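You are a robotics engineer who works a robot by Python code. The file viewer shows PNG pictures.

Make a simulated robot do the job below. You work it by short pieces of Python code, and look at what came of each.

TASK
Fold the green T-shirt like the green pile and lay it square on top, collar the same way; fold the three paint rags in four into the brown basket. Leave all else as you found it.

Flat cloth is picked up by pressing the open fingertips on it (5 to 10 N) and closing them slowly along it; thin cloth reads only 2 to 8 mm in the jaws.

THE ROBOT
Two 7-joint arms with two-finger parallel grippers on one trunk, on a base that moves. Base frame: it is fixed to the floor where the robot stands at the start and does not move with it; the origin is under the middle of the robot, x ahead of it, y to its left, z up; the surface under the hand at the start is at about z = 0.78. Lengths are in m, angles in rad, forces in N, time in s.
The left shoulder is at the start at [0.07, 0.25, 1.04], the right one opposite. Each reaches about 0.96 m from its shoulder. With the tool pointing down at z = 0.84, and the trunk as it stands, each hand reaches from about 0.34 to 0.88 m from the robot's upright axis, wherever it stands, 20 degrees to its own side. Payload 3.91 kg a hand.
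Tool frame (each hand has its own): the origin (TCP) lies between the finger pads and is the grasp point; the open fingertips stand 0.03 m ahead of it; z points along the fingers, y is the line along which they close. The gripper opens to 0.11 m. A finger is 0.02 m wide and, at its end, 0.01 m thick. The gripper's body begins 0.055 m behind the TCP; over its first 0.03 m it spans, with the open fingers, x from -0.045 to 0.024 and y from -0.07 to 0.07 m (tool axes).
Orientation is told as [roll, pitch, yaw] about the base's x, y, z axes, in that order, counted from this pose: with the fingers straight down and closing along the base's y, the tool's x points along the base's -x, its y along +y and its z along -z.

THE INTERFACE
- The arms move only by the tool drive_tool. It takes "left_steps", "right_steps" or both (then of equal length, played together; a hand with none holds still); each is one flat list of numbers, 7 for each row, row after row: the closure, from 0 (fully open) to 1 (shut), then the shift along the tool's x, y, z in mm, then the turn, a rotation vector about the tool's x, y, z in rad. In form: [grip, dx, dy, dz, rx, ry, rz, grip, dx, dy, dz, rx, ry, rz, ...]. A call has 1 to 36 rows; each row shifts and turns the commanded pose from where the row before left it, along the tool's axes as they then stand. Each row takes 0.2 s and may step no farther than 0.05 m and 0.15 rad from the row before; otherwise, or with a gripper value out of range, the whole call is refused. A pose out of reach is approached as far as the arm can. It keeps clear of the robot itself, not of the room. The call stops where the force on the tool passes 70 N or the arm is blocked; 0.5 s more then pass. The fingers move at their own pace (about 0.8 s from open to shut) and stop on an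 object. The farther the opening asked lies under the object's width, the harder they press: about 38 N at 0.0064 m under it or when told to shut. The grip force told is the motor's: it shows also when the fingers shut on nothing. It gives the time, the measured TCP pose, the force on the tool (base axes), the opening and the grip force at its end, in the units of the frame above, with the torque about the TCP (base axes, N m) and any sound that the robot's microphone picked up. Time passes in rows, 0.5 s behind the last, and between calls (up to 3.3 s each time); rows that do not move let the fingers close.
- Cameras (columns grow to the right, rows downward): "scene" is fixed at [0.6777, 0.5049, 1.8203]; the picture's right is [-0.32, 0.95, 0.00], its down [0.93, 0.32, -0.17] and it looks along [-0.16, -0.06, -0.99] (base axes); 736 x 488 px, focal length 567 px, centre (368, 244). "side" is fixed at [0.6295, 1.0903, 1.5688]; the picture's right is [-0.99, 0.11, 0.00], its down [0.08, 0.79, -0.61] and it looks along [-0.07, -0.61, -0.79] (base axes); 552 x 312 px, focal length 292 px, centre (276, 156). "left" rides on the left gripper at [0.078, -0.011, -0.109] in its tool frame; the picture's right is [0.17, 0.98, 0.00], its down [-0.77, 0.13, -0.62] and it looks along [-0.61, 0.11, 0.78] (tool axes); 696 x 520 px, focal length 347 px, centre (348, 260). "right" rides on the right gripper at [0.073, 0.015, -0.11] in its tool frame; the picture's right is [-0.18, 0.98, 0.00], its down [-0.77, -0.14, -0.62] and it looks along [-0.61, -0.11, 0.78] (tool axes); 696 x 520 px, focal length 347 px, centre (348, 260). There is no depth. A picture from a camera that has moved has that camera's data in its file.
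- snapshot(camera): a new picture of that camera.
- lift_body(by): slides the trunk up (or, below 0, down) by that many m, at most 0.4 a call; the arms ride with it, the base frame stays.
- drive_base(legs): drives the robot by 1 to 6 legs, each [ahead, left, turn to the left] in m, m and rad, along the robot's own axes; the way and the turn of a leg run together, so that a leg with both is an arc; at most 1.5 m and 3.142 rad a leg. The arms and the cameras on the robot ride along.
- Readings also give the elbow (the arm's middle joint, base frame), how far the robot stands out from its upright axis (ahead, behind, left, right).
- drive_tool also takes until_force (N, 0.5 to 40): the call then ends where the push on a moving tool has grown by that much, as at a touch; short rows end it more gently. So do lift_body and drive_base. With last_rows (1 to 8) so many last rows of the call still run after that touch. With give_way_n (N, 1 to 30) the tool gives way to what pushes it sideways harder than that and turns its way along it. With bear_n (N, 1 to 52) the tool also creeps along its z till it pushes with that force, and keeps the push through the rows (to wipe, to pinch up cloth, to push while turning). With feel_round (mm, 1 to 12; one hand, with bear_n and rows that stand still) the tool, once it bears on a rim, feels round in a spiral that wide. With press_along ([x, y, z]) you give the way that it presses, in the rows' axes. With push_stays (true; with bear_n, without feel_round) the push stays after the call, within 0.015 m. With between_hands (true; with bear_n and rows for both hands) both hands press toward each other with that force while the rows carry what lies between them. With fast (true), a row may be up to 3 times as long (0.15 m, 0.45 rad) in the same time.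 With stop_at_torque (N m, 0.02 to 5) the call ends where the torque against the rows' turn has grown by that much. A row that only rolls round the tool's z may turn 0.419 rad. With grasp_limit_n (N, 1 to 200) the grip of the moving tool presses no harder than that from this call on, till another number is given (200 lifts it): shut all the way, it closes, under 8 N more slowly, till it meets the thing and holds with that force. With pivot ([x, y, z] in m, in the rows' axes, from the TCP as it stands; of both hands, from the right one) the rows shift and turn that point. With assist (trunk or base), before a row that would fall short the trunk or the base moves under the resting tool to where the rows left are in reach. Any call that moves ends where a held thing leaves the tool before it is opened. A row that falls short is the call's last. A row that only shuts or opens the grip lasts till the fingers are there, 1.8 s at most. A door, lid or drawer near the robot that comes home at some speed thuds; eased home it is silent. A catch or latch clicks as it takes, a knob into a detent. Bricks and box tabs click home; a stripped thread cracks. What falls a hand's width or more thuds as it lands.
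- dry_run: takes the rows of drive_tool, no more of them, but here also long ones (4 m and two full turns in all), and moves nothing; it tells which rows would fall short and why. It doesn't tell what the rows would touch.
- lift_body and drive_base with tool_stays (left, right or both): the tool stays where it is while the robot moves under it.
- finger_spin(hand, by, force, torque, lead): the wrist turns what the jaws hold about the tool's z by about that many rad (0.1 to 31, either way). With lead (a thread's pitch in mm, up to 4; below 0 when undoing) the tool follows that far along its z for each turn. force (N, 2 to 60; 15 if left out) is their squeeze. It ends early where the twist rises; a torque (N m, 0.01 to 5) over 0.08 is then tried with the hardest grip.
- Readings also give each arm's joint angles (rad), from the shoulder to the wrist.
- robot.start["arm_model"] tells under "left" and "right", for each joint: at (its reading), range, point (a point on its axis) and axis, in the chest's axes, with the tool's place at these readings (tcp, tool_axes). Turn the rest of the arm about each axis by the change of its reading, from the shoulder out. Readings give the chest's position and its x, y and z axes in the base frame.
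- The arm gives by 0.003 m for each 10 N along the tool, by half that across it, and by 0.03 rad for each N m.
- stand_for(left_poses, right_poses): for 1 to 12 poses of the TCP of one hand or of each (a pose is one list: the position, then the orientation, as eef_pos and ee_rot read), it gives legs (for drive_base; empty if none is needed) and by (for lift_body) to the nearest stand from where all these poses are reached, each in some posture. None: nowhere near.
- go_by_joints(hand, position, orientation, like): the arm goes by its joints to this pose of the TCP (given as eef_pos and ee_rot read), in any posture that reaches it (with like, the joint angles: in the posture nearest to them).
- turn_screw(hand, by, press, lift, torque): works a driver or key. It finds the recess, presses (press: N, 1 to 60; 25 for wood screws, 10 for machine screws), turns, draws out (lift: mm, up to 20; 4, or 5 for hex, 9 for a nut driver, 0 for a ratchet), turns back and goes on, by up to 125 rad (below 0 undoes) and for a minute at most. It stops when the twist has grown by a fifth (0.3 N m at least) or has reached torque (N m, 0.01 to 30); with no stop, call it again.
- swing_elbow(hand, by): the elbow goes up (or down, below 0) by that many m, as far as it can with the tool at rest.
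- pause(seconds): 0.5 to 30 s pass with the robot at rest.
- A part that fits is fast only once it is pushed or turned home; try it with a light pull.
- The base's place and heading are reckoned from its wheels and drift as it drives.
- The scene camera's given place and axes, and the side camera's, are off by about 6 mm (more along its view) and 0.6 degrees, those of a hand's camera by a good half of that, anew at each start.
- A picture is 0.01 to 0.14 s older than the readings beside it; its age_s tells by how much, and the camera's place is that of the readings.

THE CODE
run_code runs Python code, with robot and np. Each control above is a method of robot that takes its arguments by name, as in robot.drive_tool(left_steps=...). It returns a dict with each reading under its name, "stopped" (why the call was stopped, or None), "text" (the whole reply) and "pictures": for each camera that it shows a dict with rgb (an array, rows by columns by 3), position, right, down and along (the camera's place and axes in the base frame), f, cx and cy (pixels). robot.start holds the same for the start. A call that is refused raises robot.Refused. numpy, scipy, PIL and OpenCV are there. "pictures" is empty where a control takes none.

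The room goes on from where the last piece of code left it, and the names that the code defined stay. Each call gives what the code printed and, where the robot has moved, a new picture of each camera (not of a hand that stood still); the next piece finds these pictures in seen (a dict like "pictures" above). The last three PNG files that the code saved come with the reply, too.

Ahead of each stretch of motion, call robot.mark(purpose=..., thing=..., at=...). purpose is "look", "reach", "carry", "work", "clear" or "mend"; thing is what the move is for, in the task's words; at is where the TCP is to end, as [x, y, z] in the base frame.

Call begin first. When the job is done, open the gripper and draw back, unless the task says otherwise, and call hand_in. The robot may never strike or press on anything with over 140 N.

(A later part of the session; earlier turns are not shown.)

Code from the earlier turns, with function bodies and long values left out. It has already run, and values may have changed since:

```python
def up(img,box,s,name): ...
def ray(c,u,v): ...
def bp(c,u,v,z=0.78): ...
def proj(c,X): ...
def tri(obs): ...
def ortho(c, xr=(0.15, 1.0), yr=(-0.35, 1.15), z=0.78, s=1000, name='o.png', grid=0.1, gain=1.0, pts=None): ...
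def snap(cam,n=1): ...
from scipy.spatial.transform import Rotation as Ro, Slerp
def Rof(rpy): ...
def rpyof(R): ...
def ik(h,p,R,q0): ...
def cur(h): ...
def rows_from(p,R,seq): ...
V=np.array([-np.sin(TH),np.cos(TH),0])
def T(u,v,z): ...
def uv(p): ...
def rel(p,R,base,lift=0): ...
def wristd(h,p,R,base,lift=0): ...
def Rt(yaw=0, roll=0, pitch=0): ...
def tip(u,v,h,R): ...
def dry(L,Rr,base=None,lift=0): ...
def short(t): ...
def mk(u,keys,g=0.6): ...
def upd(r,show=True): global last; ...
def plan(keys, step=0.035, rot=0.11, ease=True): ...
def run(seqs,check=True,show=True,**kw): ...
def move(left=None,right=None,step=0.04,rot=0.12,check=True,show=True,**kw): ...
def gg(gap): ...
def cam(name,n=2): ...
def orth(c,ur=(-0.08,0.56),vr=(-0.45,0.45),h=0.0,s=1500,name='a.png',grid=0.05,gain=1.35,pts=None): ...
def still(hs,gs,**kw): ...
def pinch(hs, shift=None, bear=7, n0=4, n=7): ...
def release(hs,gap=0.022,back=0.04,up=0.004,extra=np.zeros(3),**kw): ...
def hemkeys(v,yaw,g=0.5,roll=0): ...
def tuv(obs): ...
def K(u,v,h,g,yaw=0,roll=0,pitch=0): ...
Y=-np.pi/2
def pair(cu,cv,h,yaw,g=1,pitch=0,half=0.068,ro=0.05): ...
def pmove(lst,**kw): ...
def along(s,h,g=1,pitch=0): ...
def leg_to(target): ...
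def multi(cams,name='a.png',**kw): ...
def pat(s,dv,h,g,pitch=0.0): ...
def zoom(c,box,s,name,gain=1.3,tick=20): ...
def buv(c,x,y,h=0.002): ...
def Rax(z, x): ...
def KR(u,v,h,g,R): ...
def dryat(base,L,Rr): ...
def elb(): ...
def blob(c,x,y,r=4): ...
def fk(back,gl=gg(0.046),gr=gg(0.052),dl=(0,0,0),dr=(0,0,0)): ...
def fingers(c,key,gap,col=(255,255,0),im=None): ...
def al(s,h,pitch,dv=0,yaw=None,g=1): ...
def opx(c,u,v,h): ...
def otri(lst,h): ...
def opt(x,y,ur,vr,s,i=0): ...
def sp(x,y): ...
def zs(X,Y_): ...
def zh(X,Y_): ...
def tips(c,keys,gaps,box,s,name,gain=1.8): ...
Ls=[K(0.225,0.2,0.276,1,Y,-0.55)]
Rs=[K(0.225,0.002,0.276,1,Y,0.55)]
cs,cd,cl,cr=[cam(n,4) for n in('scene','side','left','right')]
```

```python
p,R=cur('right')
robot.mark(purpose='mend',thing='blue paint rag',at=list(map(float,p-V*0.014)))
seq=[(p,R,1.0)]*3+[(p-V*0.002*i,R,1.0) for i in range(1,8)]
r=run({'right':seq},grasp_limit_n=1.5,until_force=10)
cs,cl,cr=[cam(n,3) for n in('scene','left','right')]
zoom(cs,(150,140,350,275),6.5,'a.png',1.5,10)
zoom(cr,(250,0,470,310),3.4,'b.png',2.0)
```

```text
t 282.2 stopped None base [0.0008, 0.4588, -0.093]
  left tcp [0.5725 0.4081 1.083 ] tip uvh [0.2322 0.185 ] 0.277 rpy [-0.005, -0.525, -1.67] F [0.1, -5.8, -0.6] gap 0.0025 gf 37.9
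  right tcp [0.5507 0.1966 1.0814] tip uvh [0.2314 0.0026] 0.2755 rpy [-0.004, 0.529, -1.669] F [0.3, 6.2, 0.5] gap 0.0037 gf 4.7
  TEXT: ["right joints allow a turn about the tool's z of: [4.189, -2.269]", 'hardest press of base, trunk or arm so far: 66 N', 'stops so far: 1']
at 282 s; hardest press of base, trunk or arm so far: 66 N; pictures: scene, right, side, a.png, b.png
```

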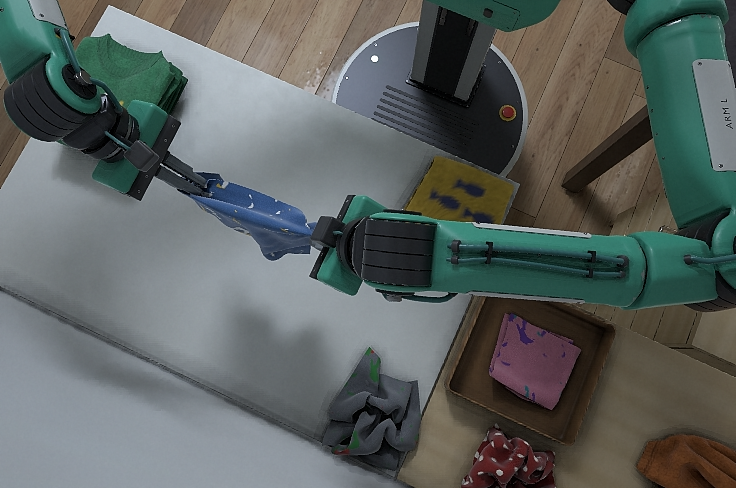

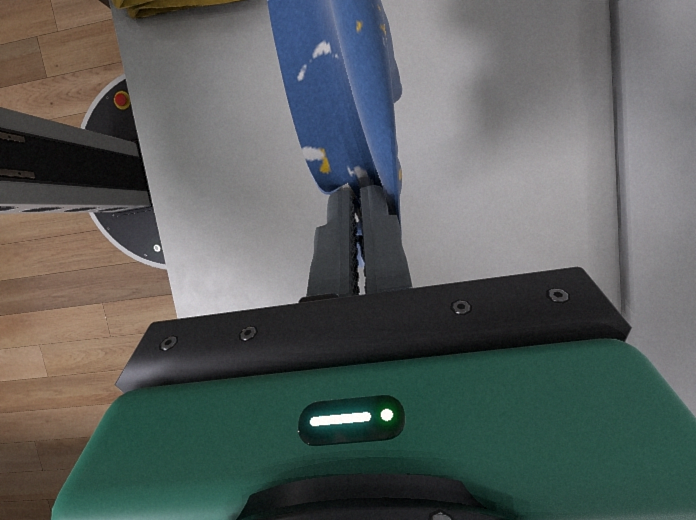

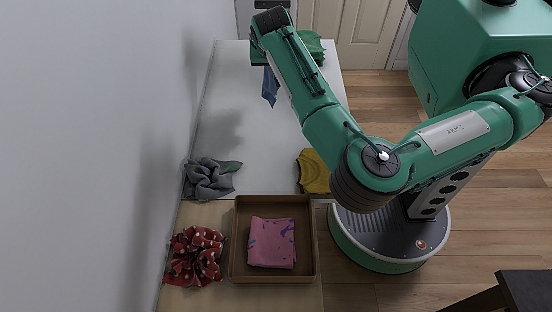

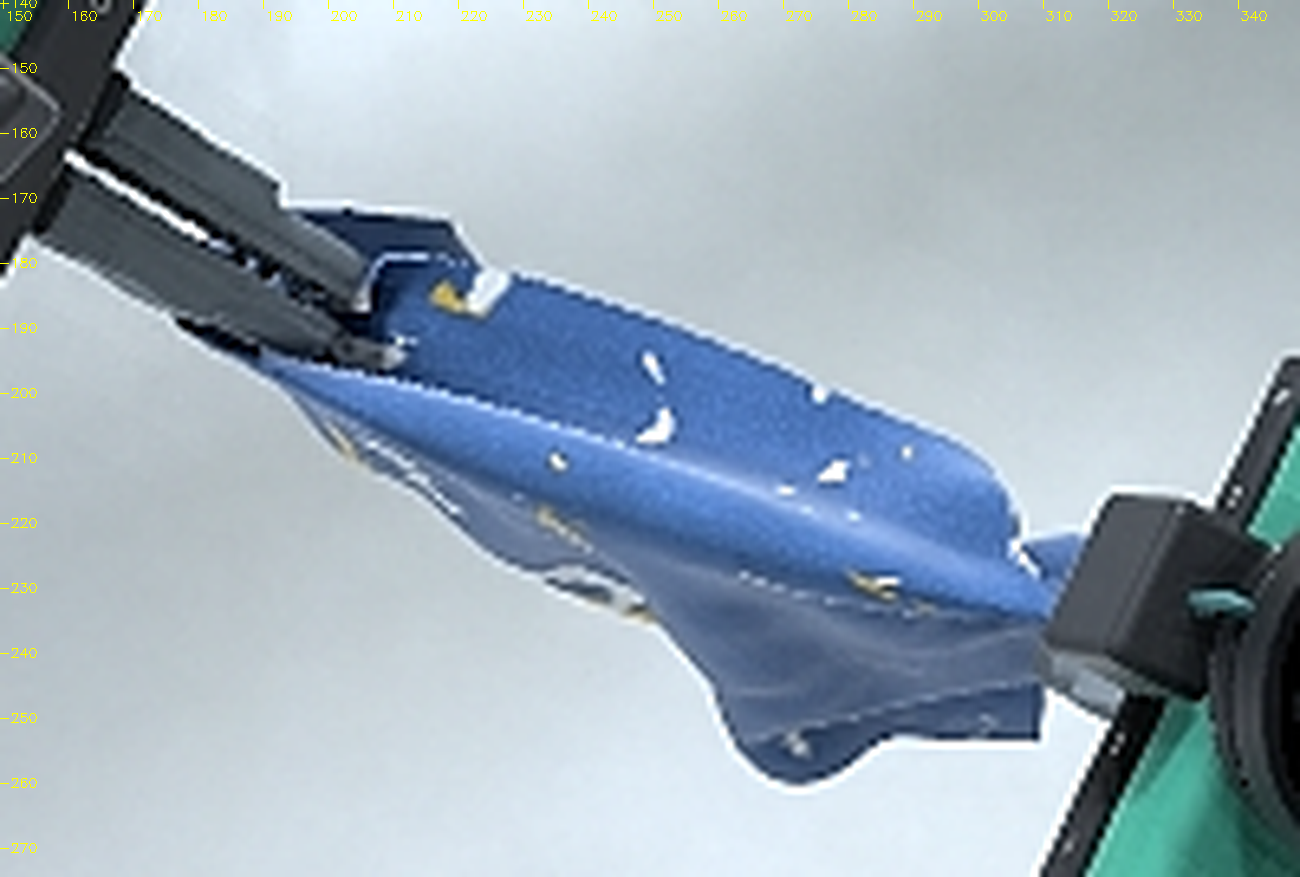

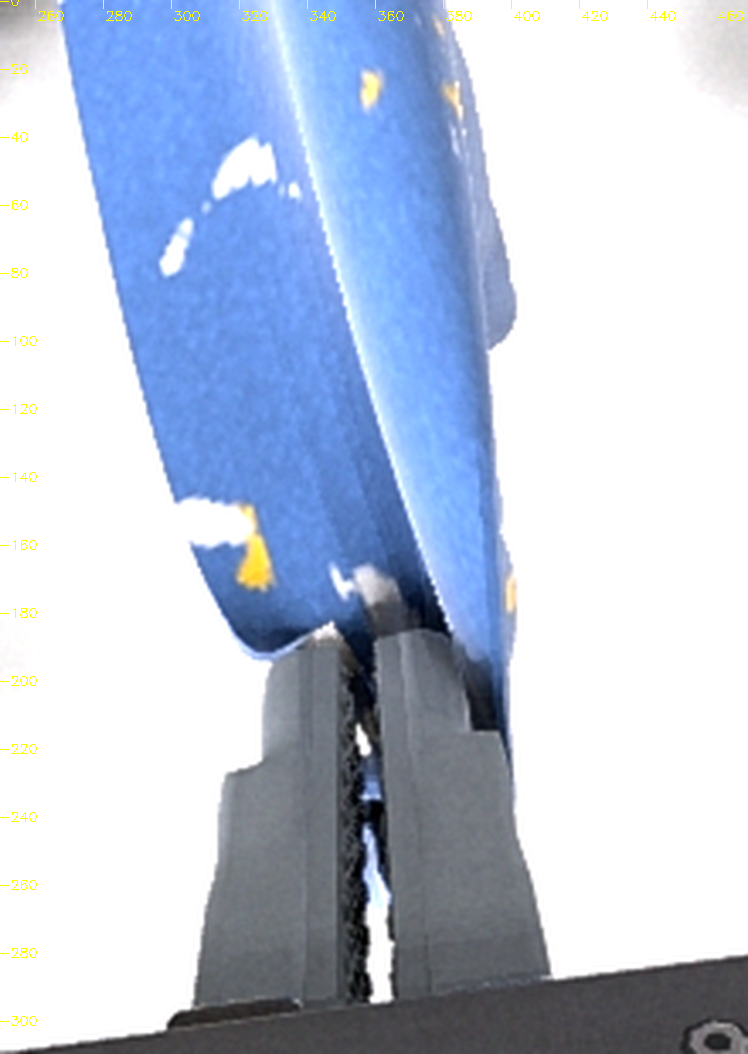

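```python
cd=cam('side',3)
zoom(cl,(250,0,470,320),3.3,'c.png',1.8)
zoom(cd,(240,50,310,125),12,'b.png',1.8,10)
print('C',tuv([(cs,309,253),(cl,362,35)]))
```

```text
C (array([0.2338, 0.1573, 0.1077]), [array([ 0.5, -3.3]), array([ 7.7, -1.3])])
at 282 s; hardest press of base, trunk or arm so far: 66 N; pictures: c.png, b.png
```

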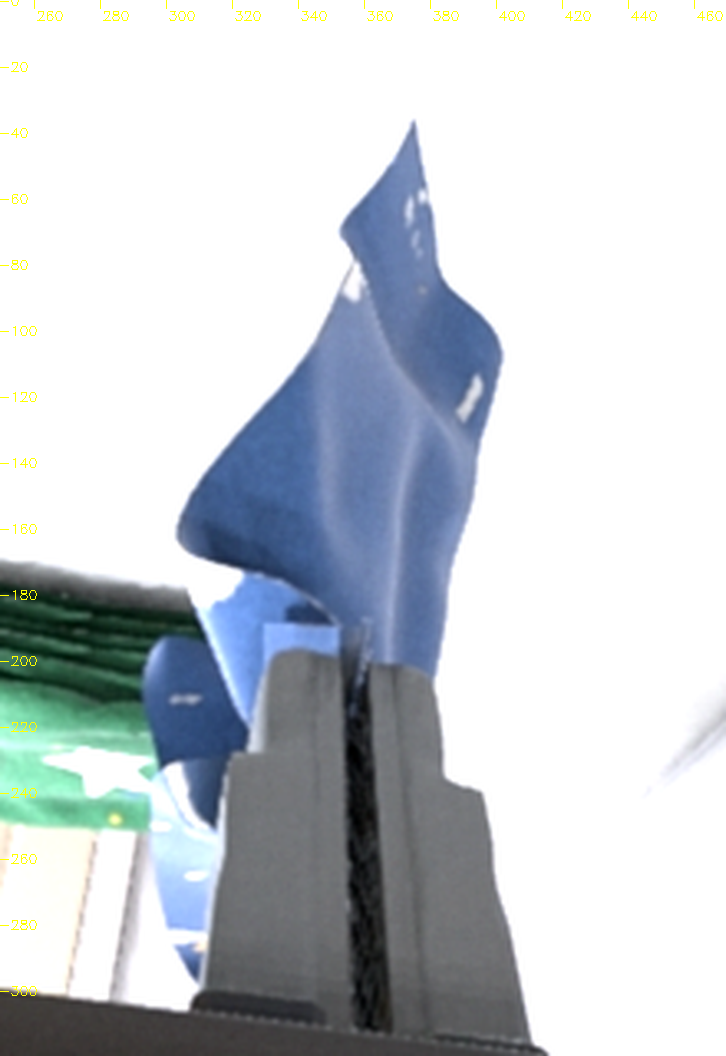

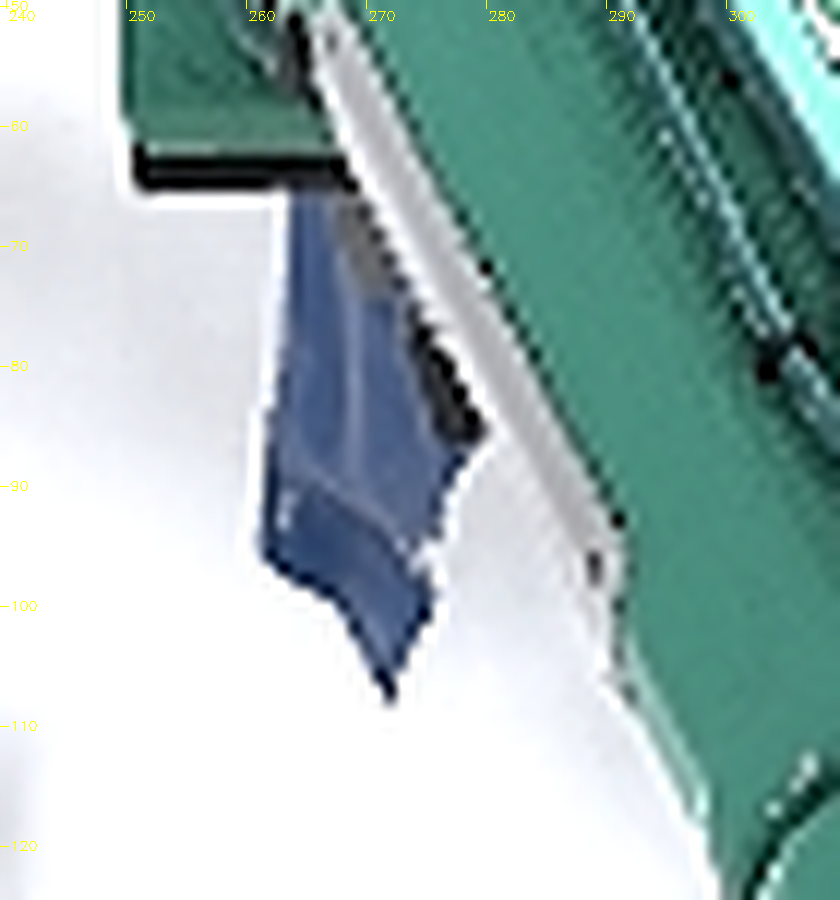

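```python
vl,vr=0.183,0.017
Ls=[K(0.29,vl,0.255,1,Y,-0.5),K(0.365,vl,0.205,1,Y,-0.45),K(0.372,vl,0.175,1,Y,-0.42),K(0.335,vl,0.135,1,Y-0.1,-0.35),K(0.28,vl,0.085,1,Y-0.25,-0.25),K(0.225,vl,0.04,1,Y-0.42,-0.12),K(0.19,vl,0.017,1,Y-0.55,-0.04),K(0.172,vl,0.008,1,Y-0.6,0)]
Rs=[K(0.29,vr,0.25,1,Y,0.5),K(0.365,vr,0.19,1,Y,0.45),K(0.372,vr,0.16,1,Y,0.42),K(0.335,vr,0.122,1,Y+0.15,0.35),K(0.28,vr,0.078,1,Y+0.4,0.25),K(0.225,vr-0.002,0.038,1,Y+0.65,0.12),K(0.19,vr-0.004,0.017,1,Y+0.85,0.04),K(0.172,vr-0.005,0.008,1,Y+0.9,0)]
robot.mark(purpose='mend',thing='blue paint rag',at=list(map(float,Ls[-1][0])))
r=move(left=Ls,right=Rs,step=0.022,rot=0.12,grasp_limit_n=200)
elb()
cs,cd,cl,cr=[cam(n,3) for n in('scene','side','left','right')]
multi([cs,cd],name='a.png',ur=(0.08,0.45),vr=(-0.1,0.3),h=0.004,s=1800,gain=1.5)
```

```text
t 287.3 stopped None base [0.0008, 0.4587, -0.093]
  left tcp [0.5113 0.3986 0.8179] tip uvh [0.1723 0.1845] 0.0079 rpy [-0.003, -0.002, -2.262] F [-0.1, 0.1, 0.2] gap 0.0025 gf 37.7
  right tcp [0.4953 0.2243 0.8188] tip uvh [0.1737 0.0094] 0.0088 rpy [-0.005, -0.002, -0.777] F [0.2, 0.7, 1.7] gap 0.0025 gf 37.9
  TEXT: ["left joints allow a turn about the tool's z of: [2.269, -4.014]", "right joints allow a turn about the tool's z of: [4.189, -1.745]", 'hardest press of base, trunk or arm so far: 66 N', 'stops so far: 1']
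  elbows [0.488, 0.7549, 1.1149] [0.347, -0.0589, 1.198] [ 1.73  0.66 -2.18  1.94 -1.65  1.05 -1.2 ]
at 287 s; hardest press of base, trunk or arm so far: 66 N; pictures: scene, right, left, side, a.png
```

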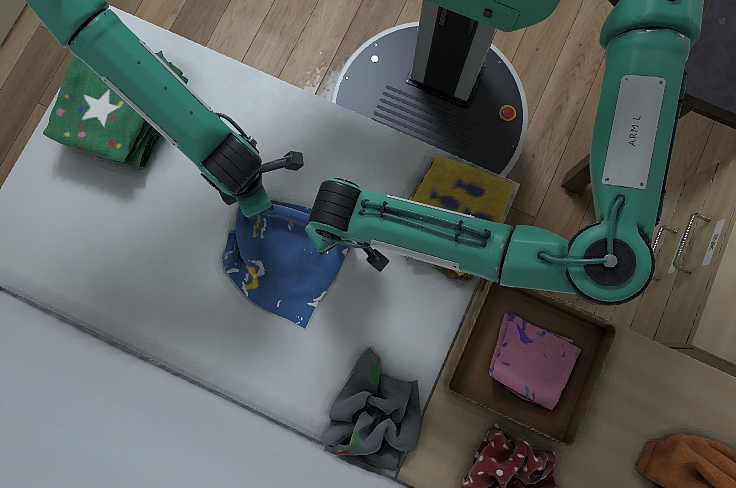

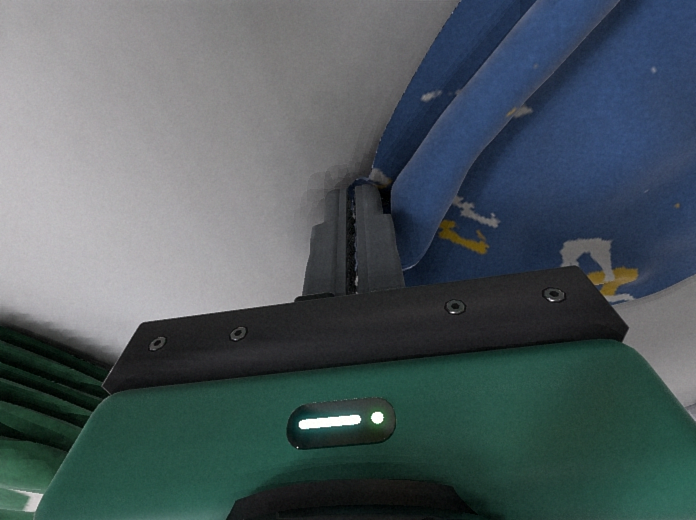

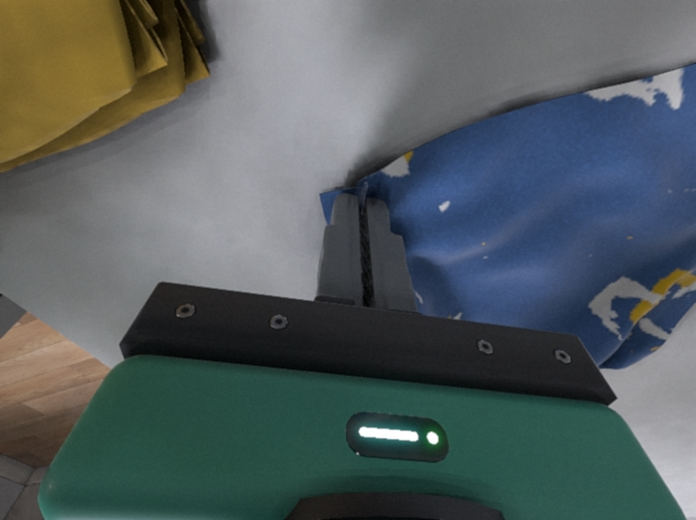

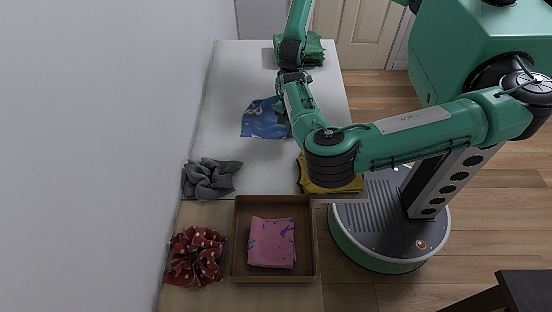

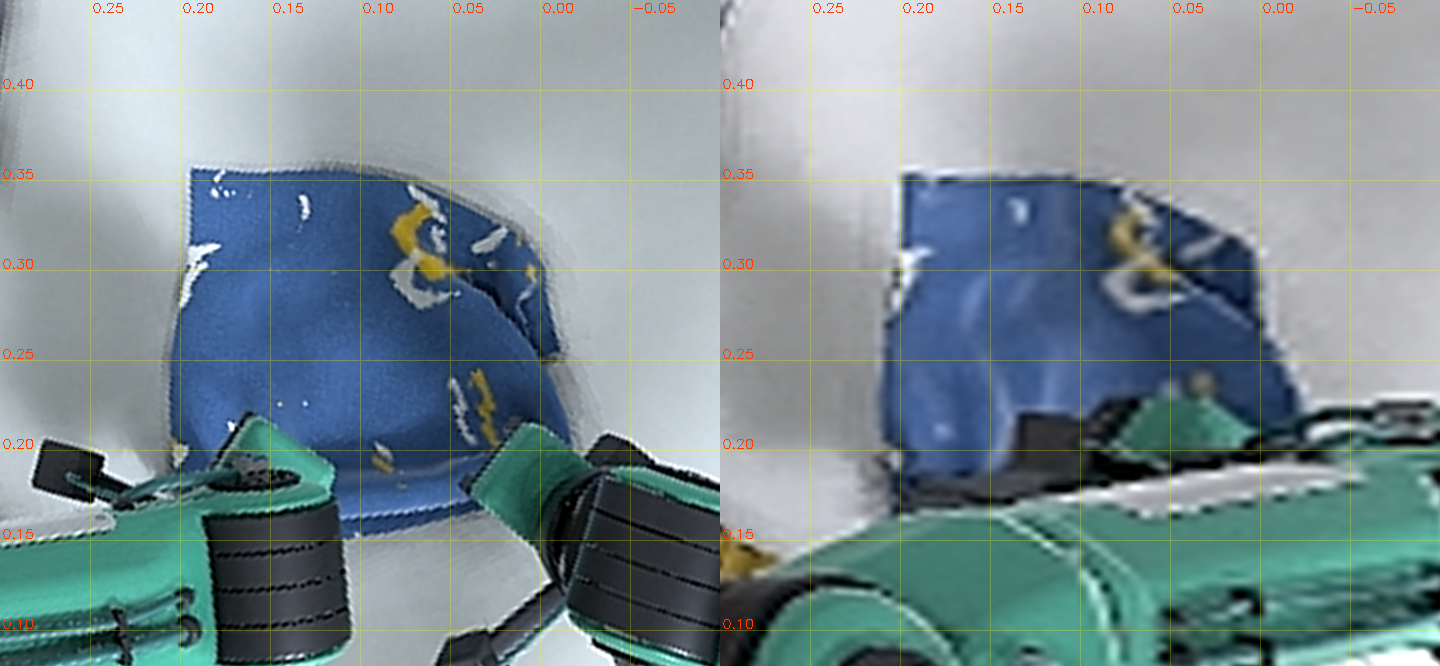

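```python
cs=cam('scene',8)
zoom(cs,(205,190,360,335),7,'a.png',1.7,10)
zoom(cr,(330,0,696,320),3.2,'b.png',2.0)
zoom(cl,(300,40,696,400),2.8,'c.png',1.8)
```

```text
at 287 s; hardest press of base, trunk or arm so far: 66 N; pictures: a.png, b.png, c.png
```

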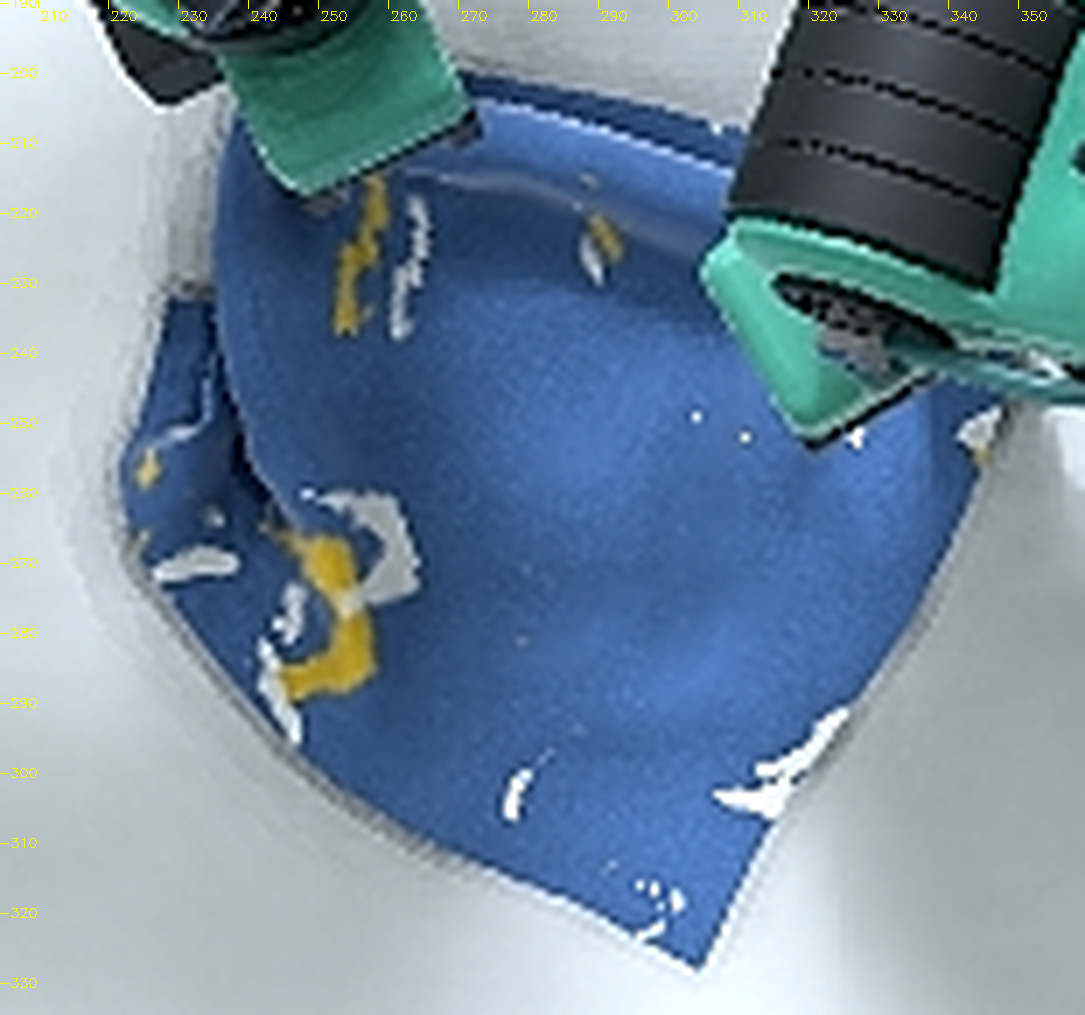

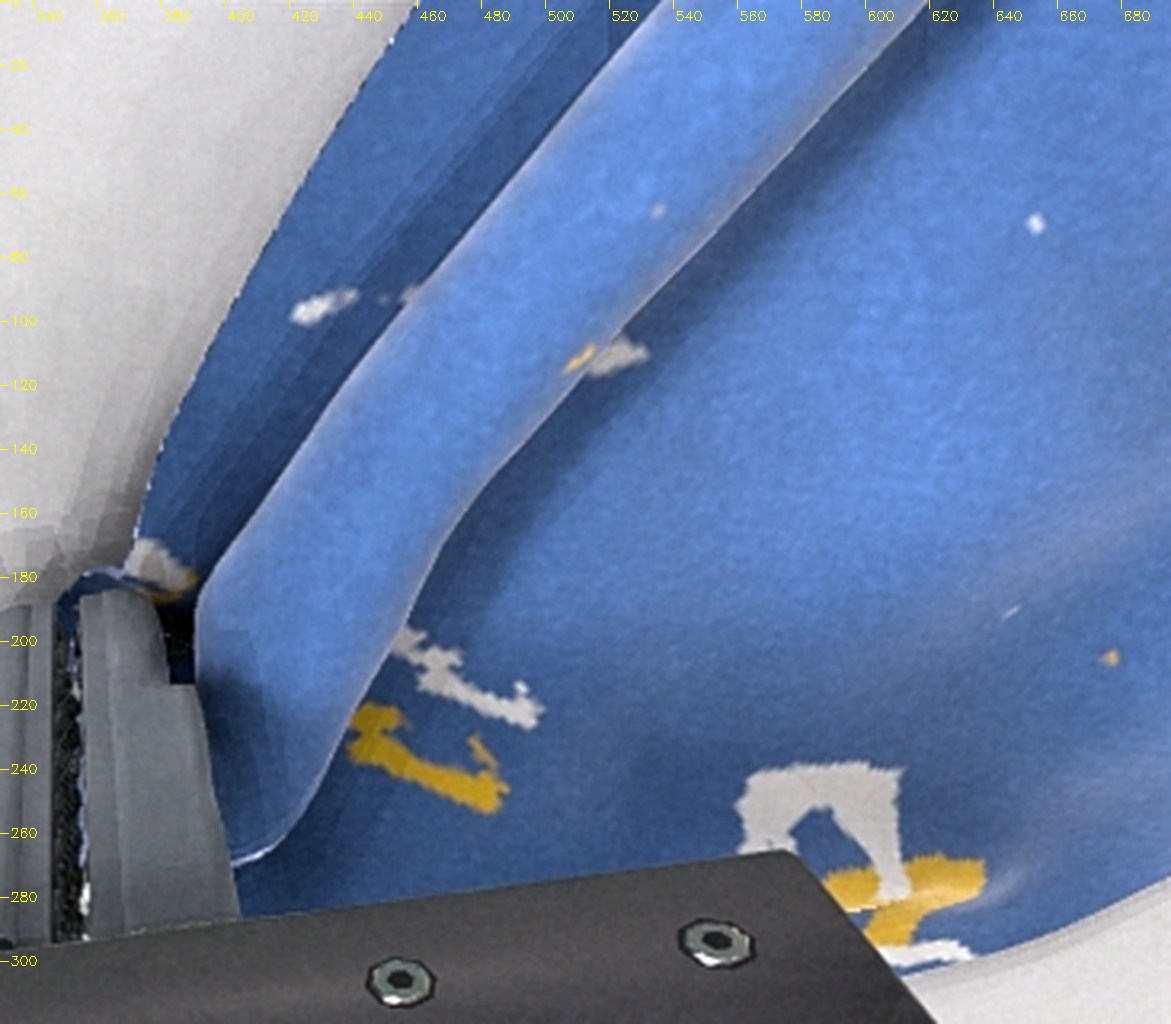

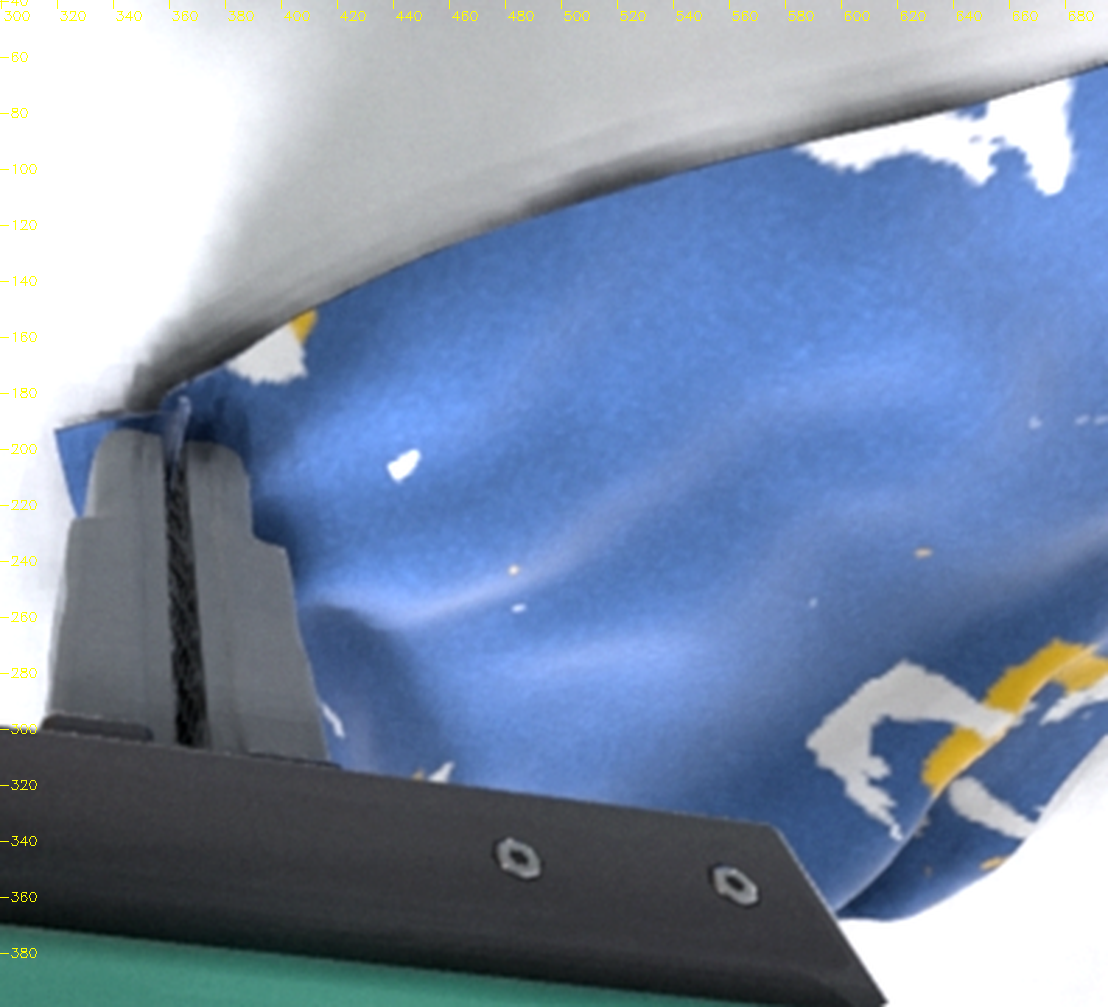

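```python
g48=gg(0.048)
Lh=(*cur('left'),1)
for yaw in(0.785,0.6,-2.36):
    Rs=[K(0.175,0.0,0.06,g48,-0.68),K(0.27,0.07,0.08,g48,(-0.68+yaw)/2),K(0.33,0.165,0.06,g48,yaw),K(0.327,0.169,0.003,g48,yaw)]
    print(yaw,short(dry([Lh]*4,Rs)))
    y2=yaw-np.pi/2
    L2=[K(0.19,0.19,0.1,1,-2.6),K(0.24,0.2,0.22,1,-3.2),K(0.3,0.185,0.27,1,-3.93),K(0.37,0.185,0.2,1,-3.93),K(0.2,0.185,0.1,1,-3.93),K(0.33,0.185,0.005,1,-3.93)]
    R2=[K(0.335,0.12,0.1,1,yaw-0.35),K(0.33,0.06,0.22,1,yaw-0.95),K(0.3,0.01,0.27,1,y2),K(0.37,0.01,0.2,1,y2),K(0.2,0.01,0.1,1,y2),K(0.33,0.01,0.005,1,y2)]
    print('    ',short(dry([Lh]*4+L2,Rs+R2)))
```

```text
0.785 every row is in reach
     every row is in reach
0.6 every row is in reach
     every row is in reach
-2.36 every row is in reach
     every row is in reach
at 287 s; hardest press of base, trunk or arm so far: 66 N; pictures: scene, side
```

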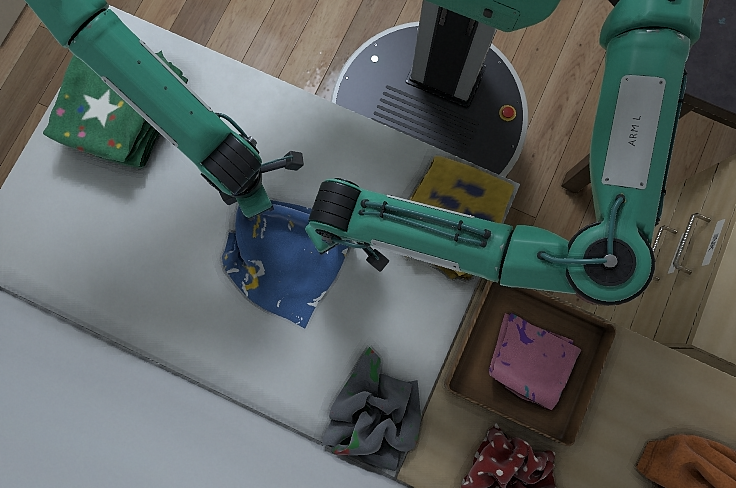

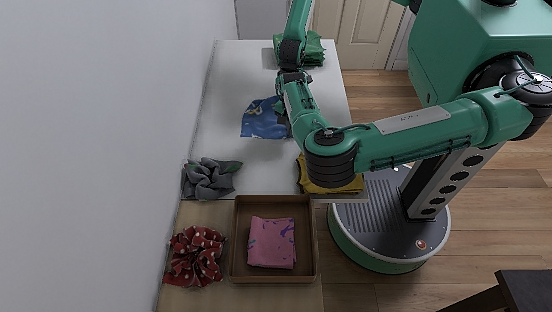

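```python
p,R=cur('right'); y=R[:,1]; z=np.array([0,0,1.0])
robot.mark(purpose='reach',thing='blue paint rag',at=list(map(float,K(0.327,0.169,0.04,g48,0.76)[0])))
sq=[(p-y*0.003,R,gg(0.012)),(p-y*0.008+z*0.001,R,gg(0.024)),(p-y*0.012+z*0.004,R,gg(0.03))]
r=run({'right':sq},show=False)
r=move(right=[K(0.168,-0.002,0.055,gg(0.034),-0.62),K(0.26,0.05,0.085,g48,0.1),K(0.326,0.16,0.055,g48,0.72),K(0.327,0.169,0.04,g48,0.76)],step=0.035,rot=0.14)
cs,cr=cam('scene',3),cam('right',3)
multi([cs,cr],name='a.png',ur=(0.1,0.42),vr=(-0.08,0.27),h=0.003,s=2000,gain=1.6)
```

```text
t 292.0 stopped None base [0.0008, 0.4588, -0.093]
  left tcp [0.5113 0.3991 0.8182] tip uvh [0.1723 0.185 ] 0.0082 rpy [-0.002, -0.002, -2.262] F [-0.1, 0.3, 0.0] gap 0.0025 gf 38.0
  right tcp [0.6634 0.3684 0.8492] tip uvh [0.3267 0.1695] 0.0392 rpy [0.0, 0.002, 0.667] F [0.3, 0.4, 0.2] gap 0.0474 gf 0.0
  TEXT: ["right joints allow a turn about the tool's z of: [6.109, 0.0]", 'hardest press of base, trunk or arm so far: 66 N', 'stops so far: 1']
at 292 s; hardest press of base, trunk or arm so far: 66 N; pictures: scene, right, side, a.png
```

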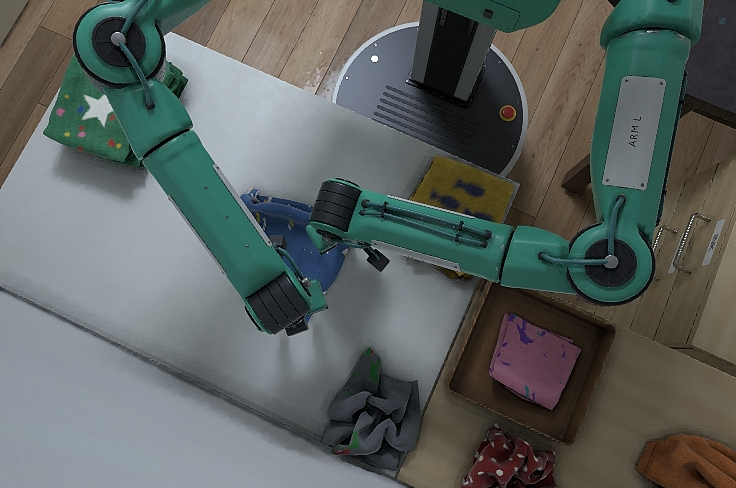

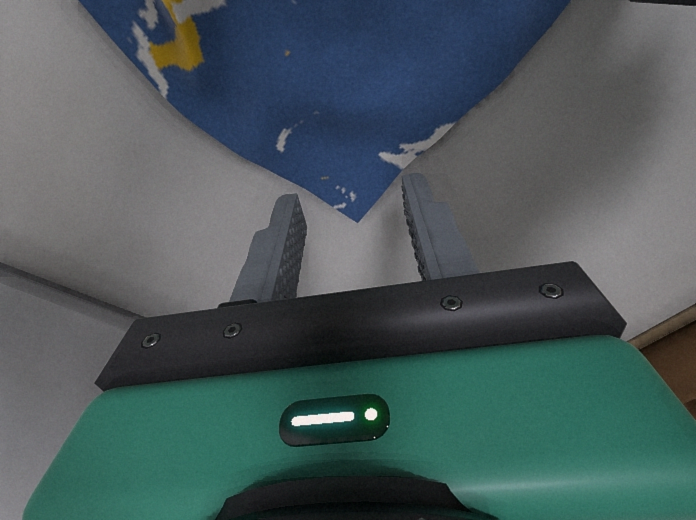

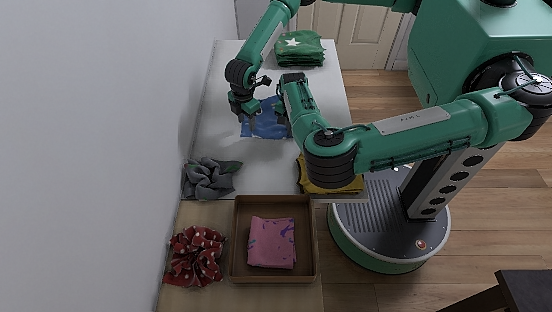

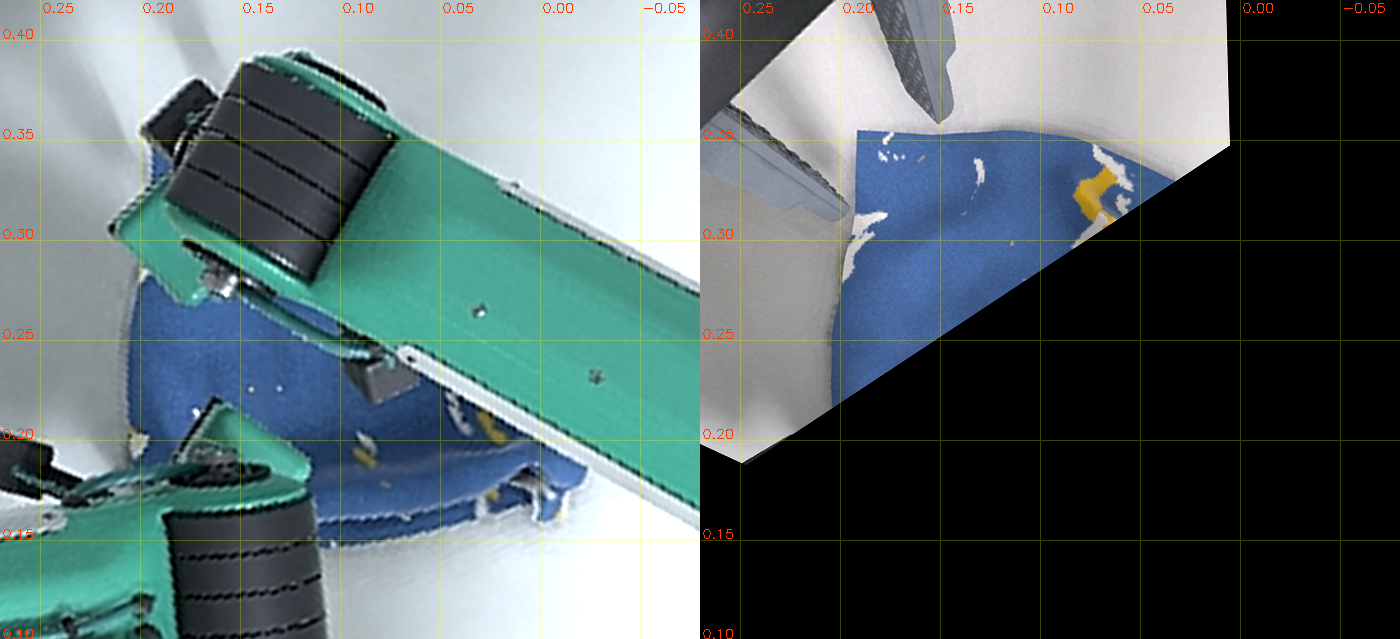

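```python
k=K(0.3275,0.165,0.007,g48,0.755)
robot.mark(purpose='reach',thing='blue paint rag',at=list(map(float,k[0])))
r=move(right=[k],step=0.017,show=False)
r=pinch(['right'],bear=7,n0=4,n=7)
cr=cam('right',2); zoom(cr,(200,60,520,300),3.4,'a.png',1.9)
```

```text
pressed 0 [('right', [-0.6, -1.0, 7.8], np.float64(0.0028))]
t 297.2 stopped None base [0.0008, 0.4588, -0.093]
  left tcp [0.5125 0.399  0.8186] tip uvh [0.1737 0.185 ] 0.0086 rpy [0.004, 0.0, -2.26] F [4.2, -0.3, 0.1] gap 0.0025 gf 37.8
  right tcp [0.6628 0.365  0.813 ] tip uvh [0.3262 0.1661] 0.003 rpy [0.007, 0.005, 0.656] F [-5.3, 1.1, 7.6] gap 0.0025 gf 33.1
  TEXT: ["right joints allow a turn about the tool's z of: [6.109, 0.0]", 'hardest press of base, trunk or arm so far: 66 N', 'stops so far: 1']
at 297 s; hardest press of base, trunk or arm so far: 66 N; pictures: scene, right, side, a.png
```

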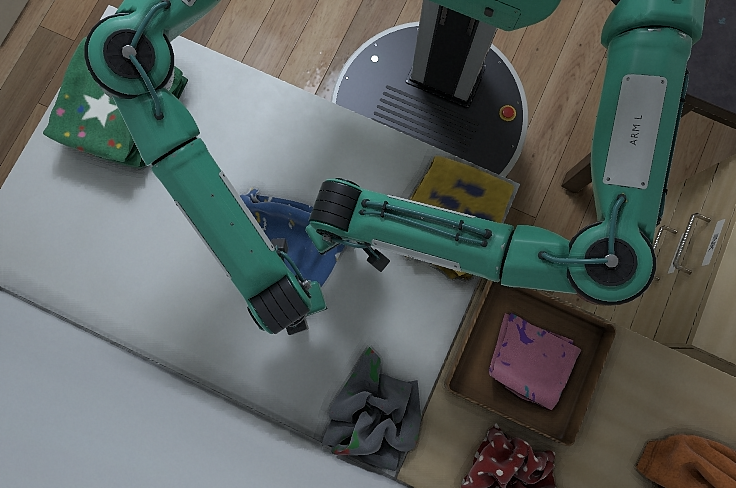

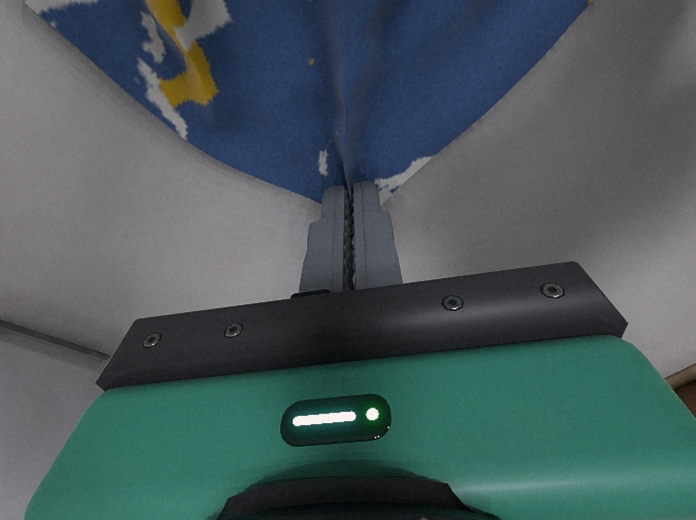

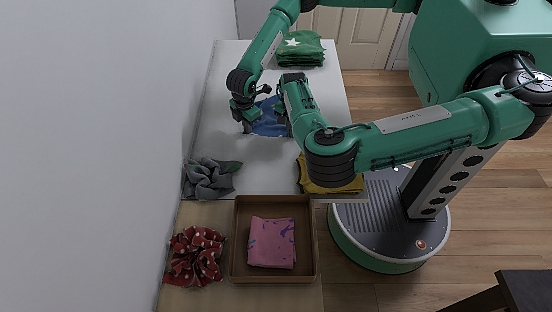

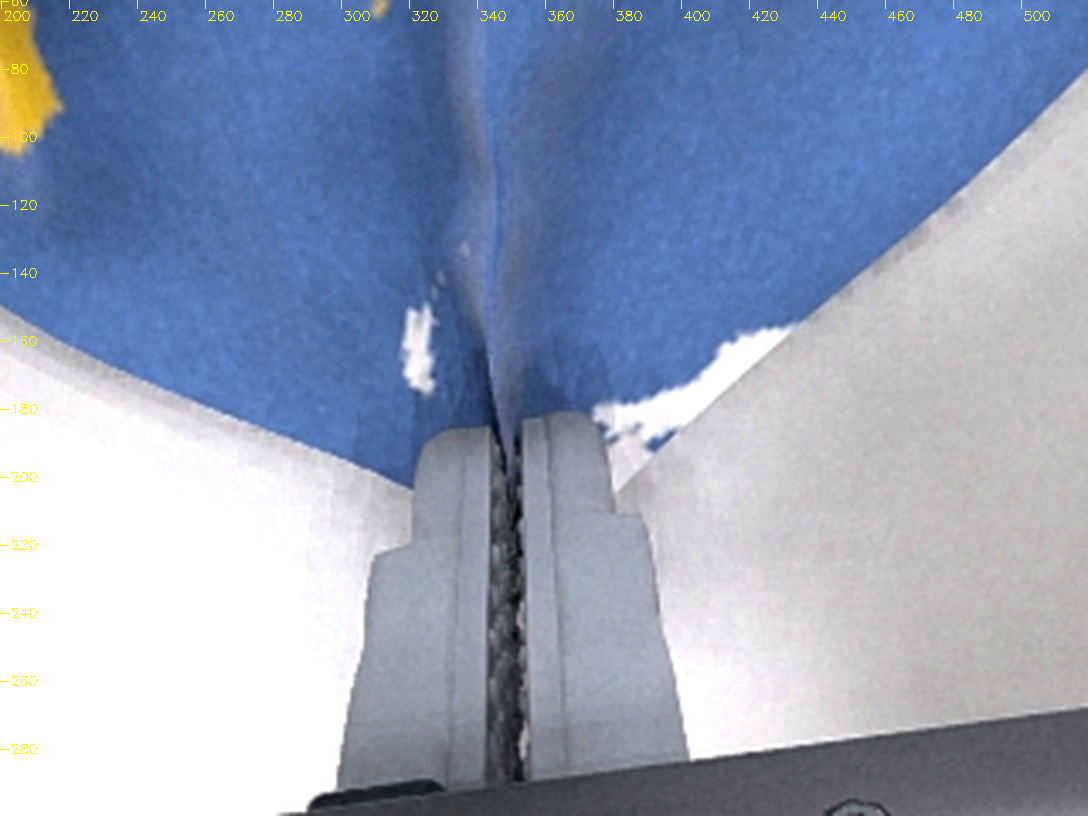

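```python
def two(cu,cv,h,ang,d,yl,yr,pitch=0,g=1,dh=0):
    # ang: direction from the left grip to the right grip; yl, yr: tool yaws relative to ang=-pi/2
    e=np.array([np.cos(ang),np.sin(ang)])*d/2; Rz=Ro.from_euler('z',ang+np.pi/2).as_matrix()
    RL=Rz@Rt(yl,0,pitch); RR=Rz@Rt(yr,0,pitch)
    return (tip(cu-e[0],cv-e[1],h+dh,RL),RL,g),(tip(cu+e[0],cv+e[1],h-dh,RR),RR,g)
def tmove(lst,**kw):
    ks=[two(*a) for a in lst]; return move(left=[k[0] for k in ks],right=[k[1] for k in ks],**kw)
YL,YR,DD=-3.7,-0.7,0.146
ks=[(0.25,0.165,0.05,-0.17,DD,-3.62,YR,0),(0.255,0.13,0.135,-0.45,DD,YL,YR,-0.1),(0.28,0.105,0.215,-0.95,DD,YL,YR,-0.22),(0.315,0.1,0.245,-1.4,DD,YL,YR,-0.32),(0.335,0.1,0.245,Y,DD,YL,YR,-0.35)]
robot.mark(purpose='work',thing='blue paint rag',at=list(map(float,two(*ks[-1])[0][0])))
r=tmove(ks,step=0.028,rot=0.12)
elb()
cs,cd,cl,cr=[cam(n,3) for n in('scene','side','left','right')]
```

```text
t 300.9 stopped None base [0.0008, 0.4587, -0.093]
  left tcp [0.6612 0.37   1.0526] tip uvh [0.3348 0.1709] 0.2445 rpy [-0.197, 0.295, 2.445] F [-0.1, 0.3, 0.2] gap 0.0022 gf 38.9
  right tcp [0.6461 0.227  1.0505] tip uvh [0.3339 0.0269] 0.2424 rpy [0.229, -0.274, -0.828] F [0.0, 0.5, 0.4] gap 0.0025 gf 33.2
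  TEXT: ["left joints allow a turn about the tool's z of: [0.524, -5.76]", "right joints allow a turn about the tool's z of: [4.363, -1.571]", 'hardest press of base, trunk or arm so far: 66 N', 'stops so far: 1']
  elbows [0.483, 0.7319, 1.2461] [0.3339, -0.0379, 1.299] [ 2.03  0.61 -2.    1.72 -1.55  1.19 -1.35]
at 303 s; hardest press of base, trunk or arm so far: 66 N; pictures: scene, right, left, side
```

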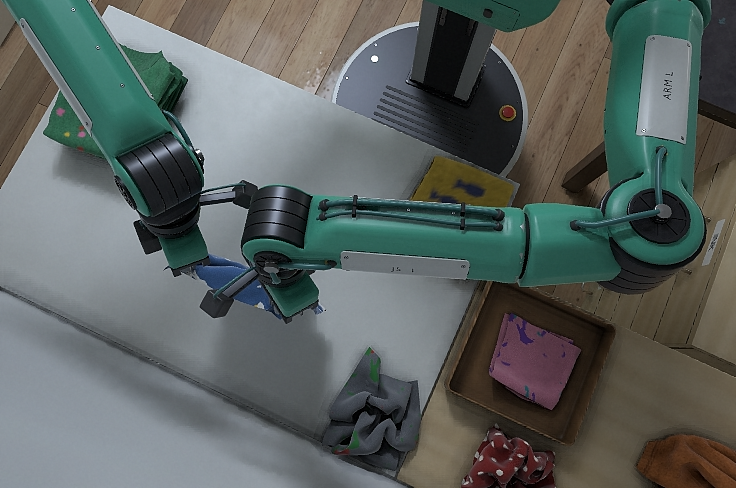

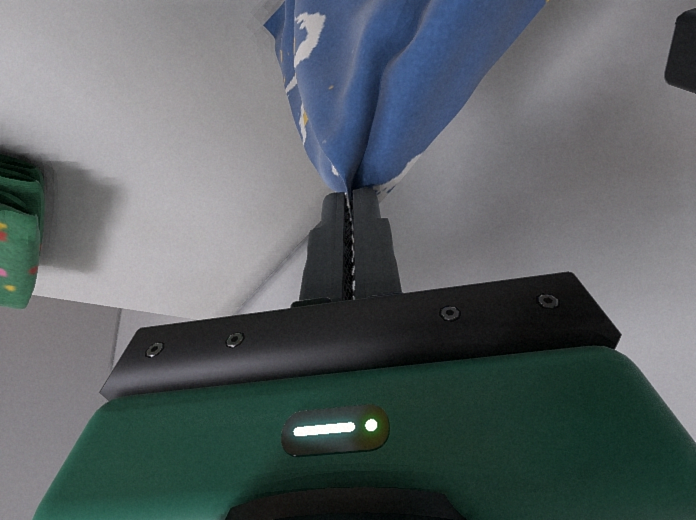

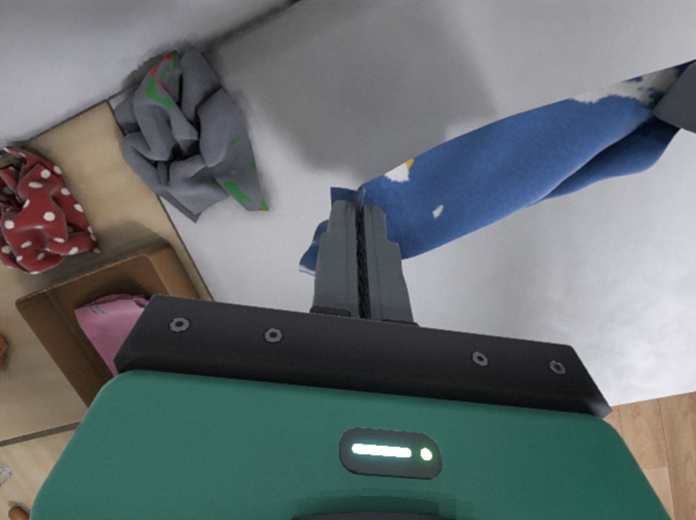

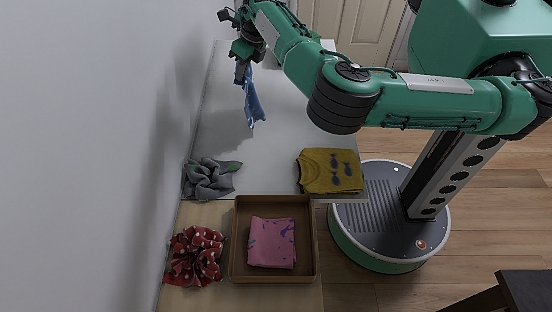

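```python
zoom(cd,(225,55,285,140),11,'a.png',1.8,10)
zoom(cr,(230,0,450,210),4.5,'b.png',1.9)
zoom(cs,(170,235,340,330),6.5,'c.png',1.7,10)
print('A',tuv([(cs,325,308),(cl,299,268),(cd,252,128)]))
print('D',tuv([(cr,264,25),(cd,250,92)]))
```

```text
A (array([0.301 , 0.2455, 0.1177]), [array([15.1,  0.2]), array([ 10.4, -16.1]), array([-0.3, -4.3])])
D (array([0.3155, 0.0269, 0.0603]), [array([5.8, 6.3]), array([1.4, 0.4])])
at 303 s; hardest press of base, trunk or arm so far: 66 N; pictures: a.png, b.png, c.png
```

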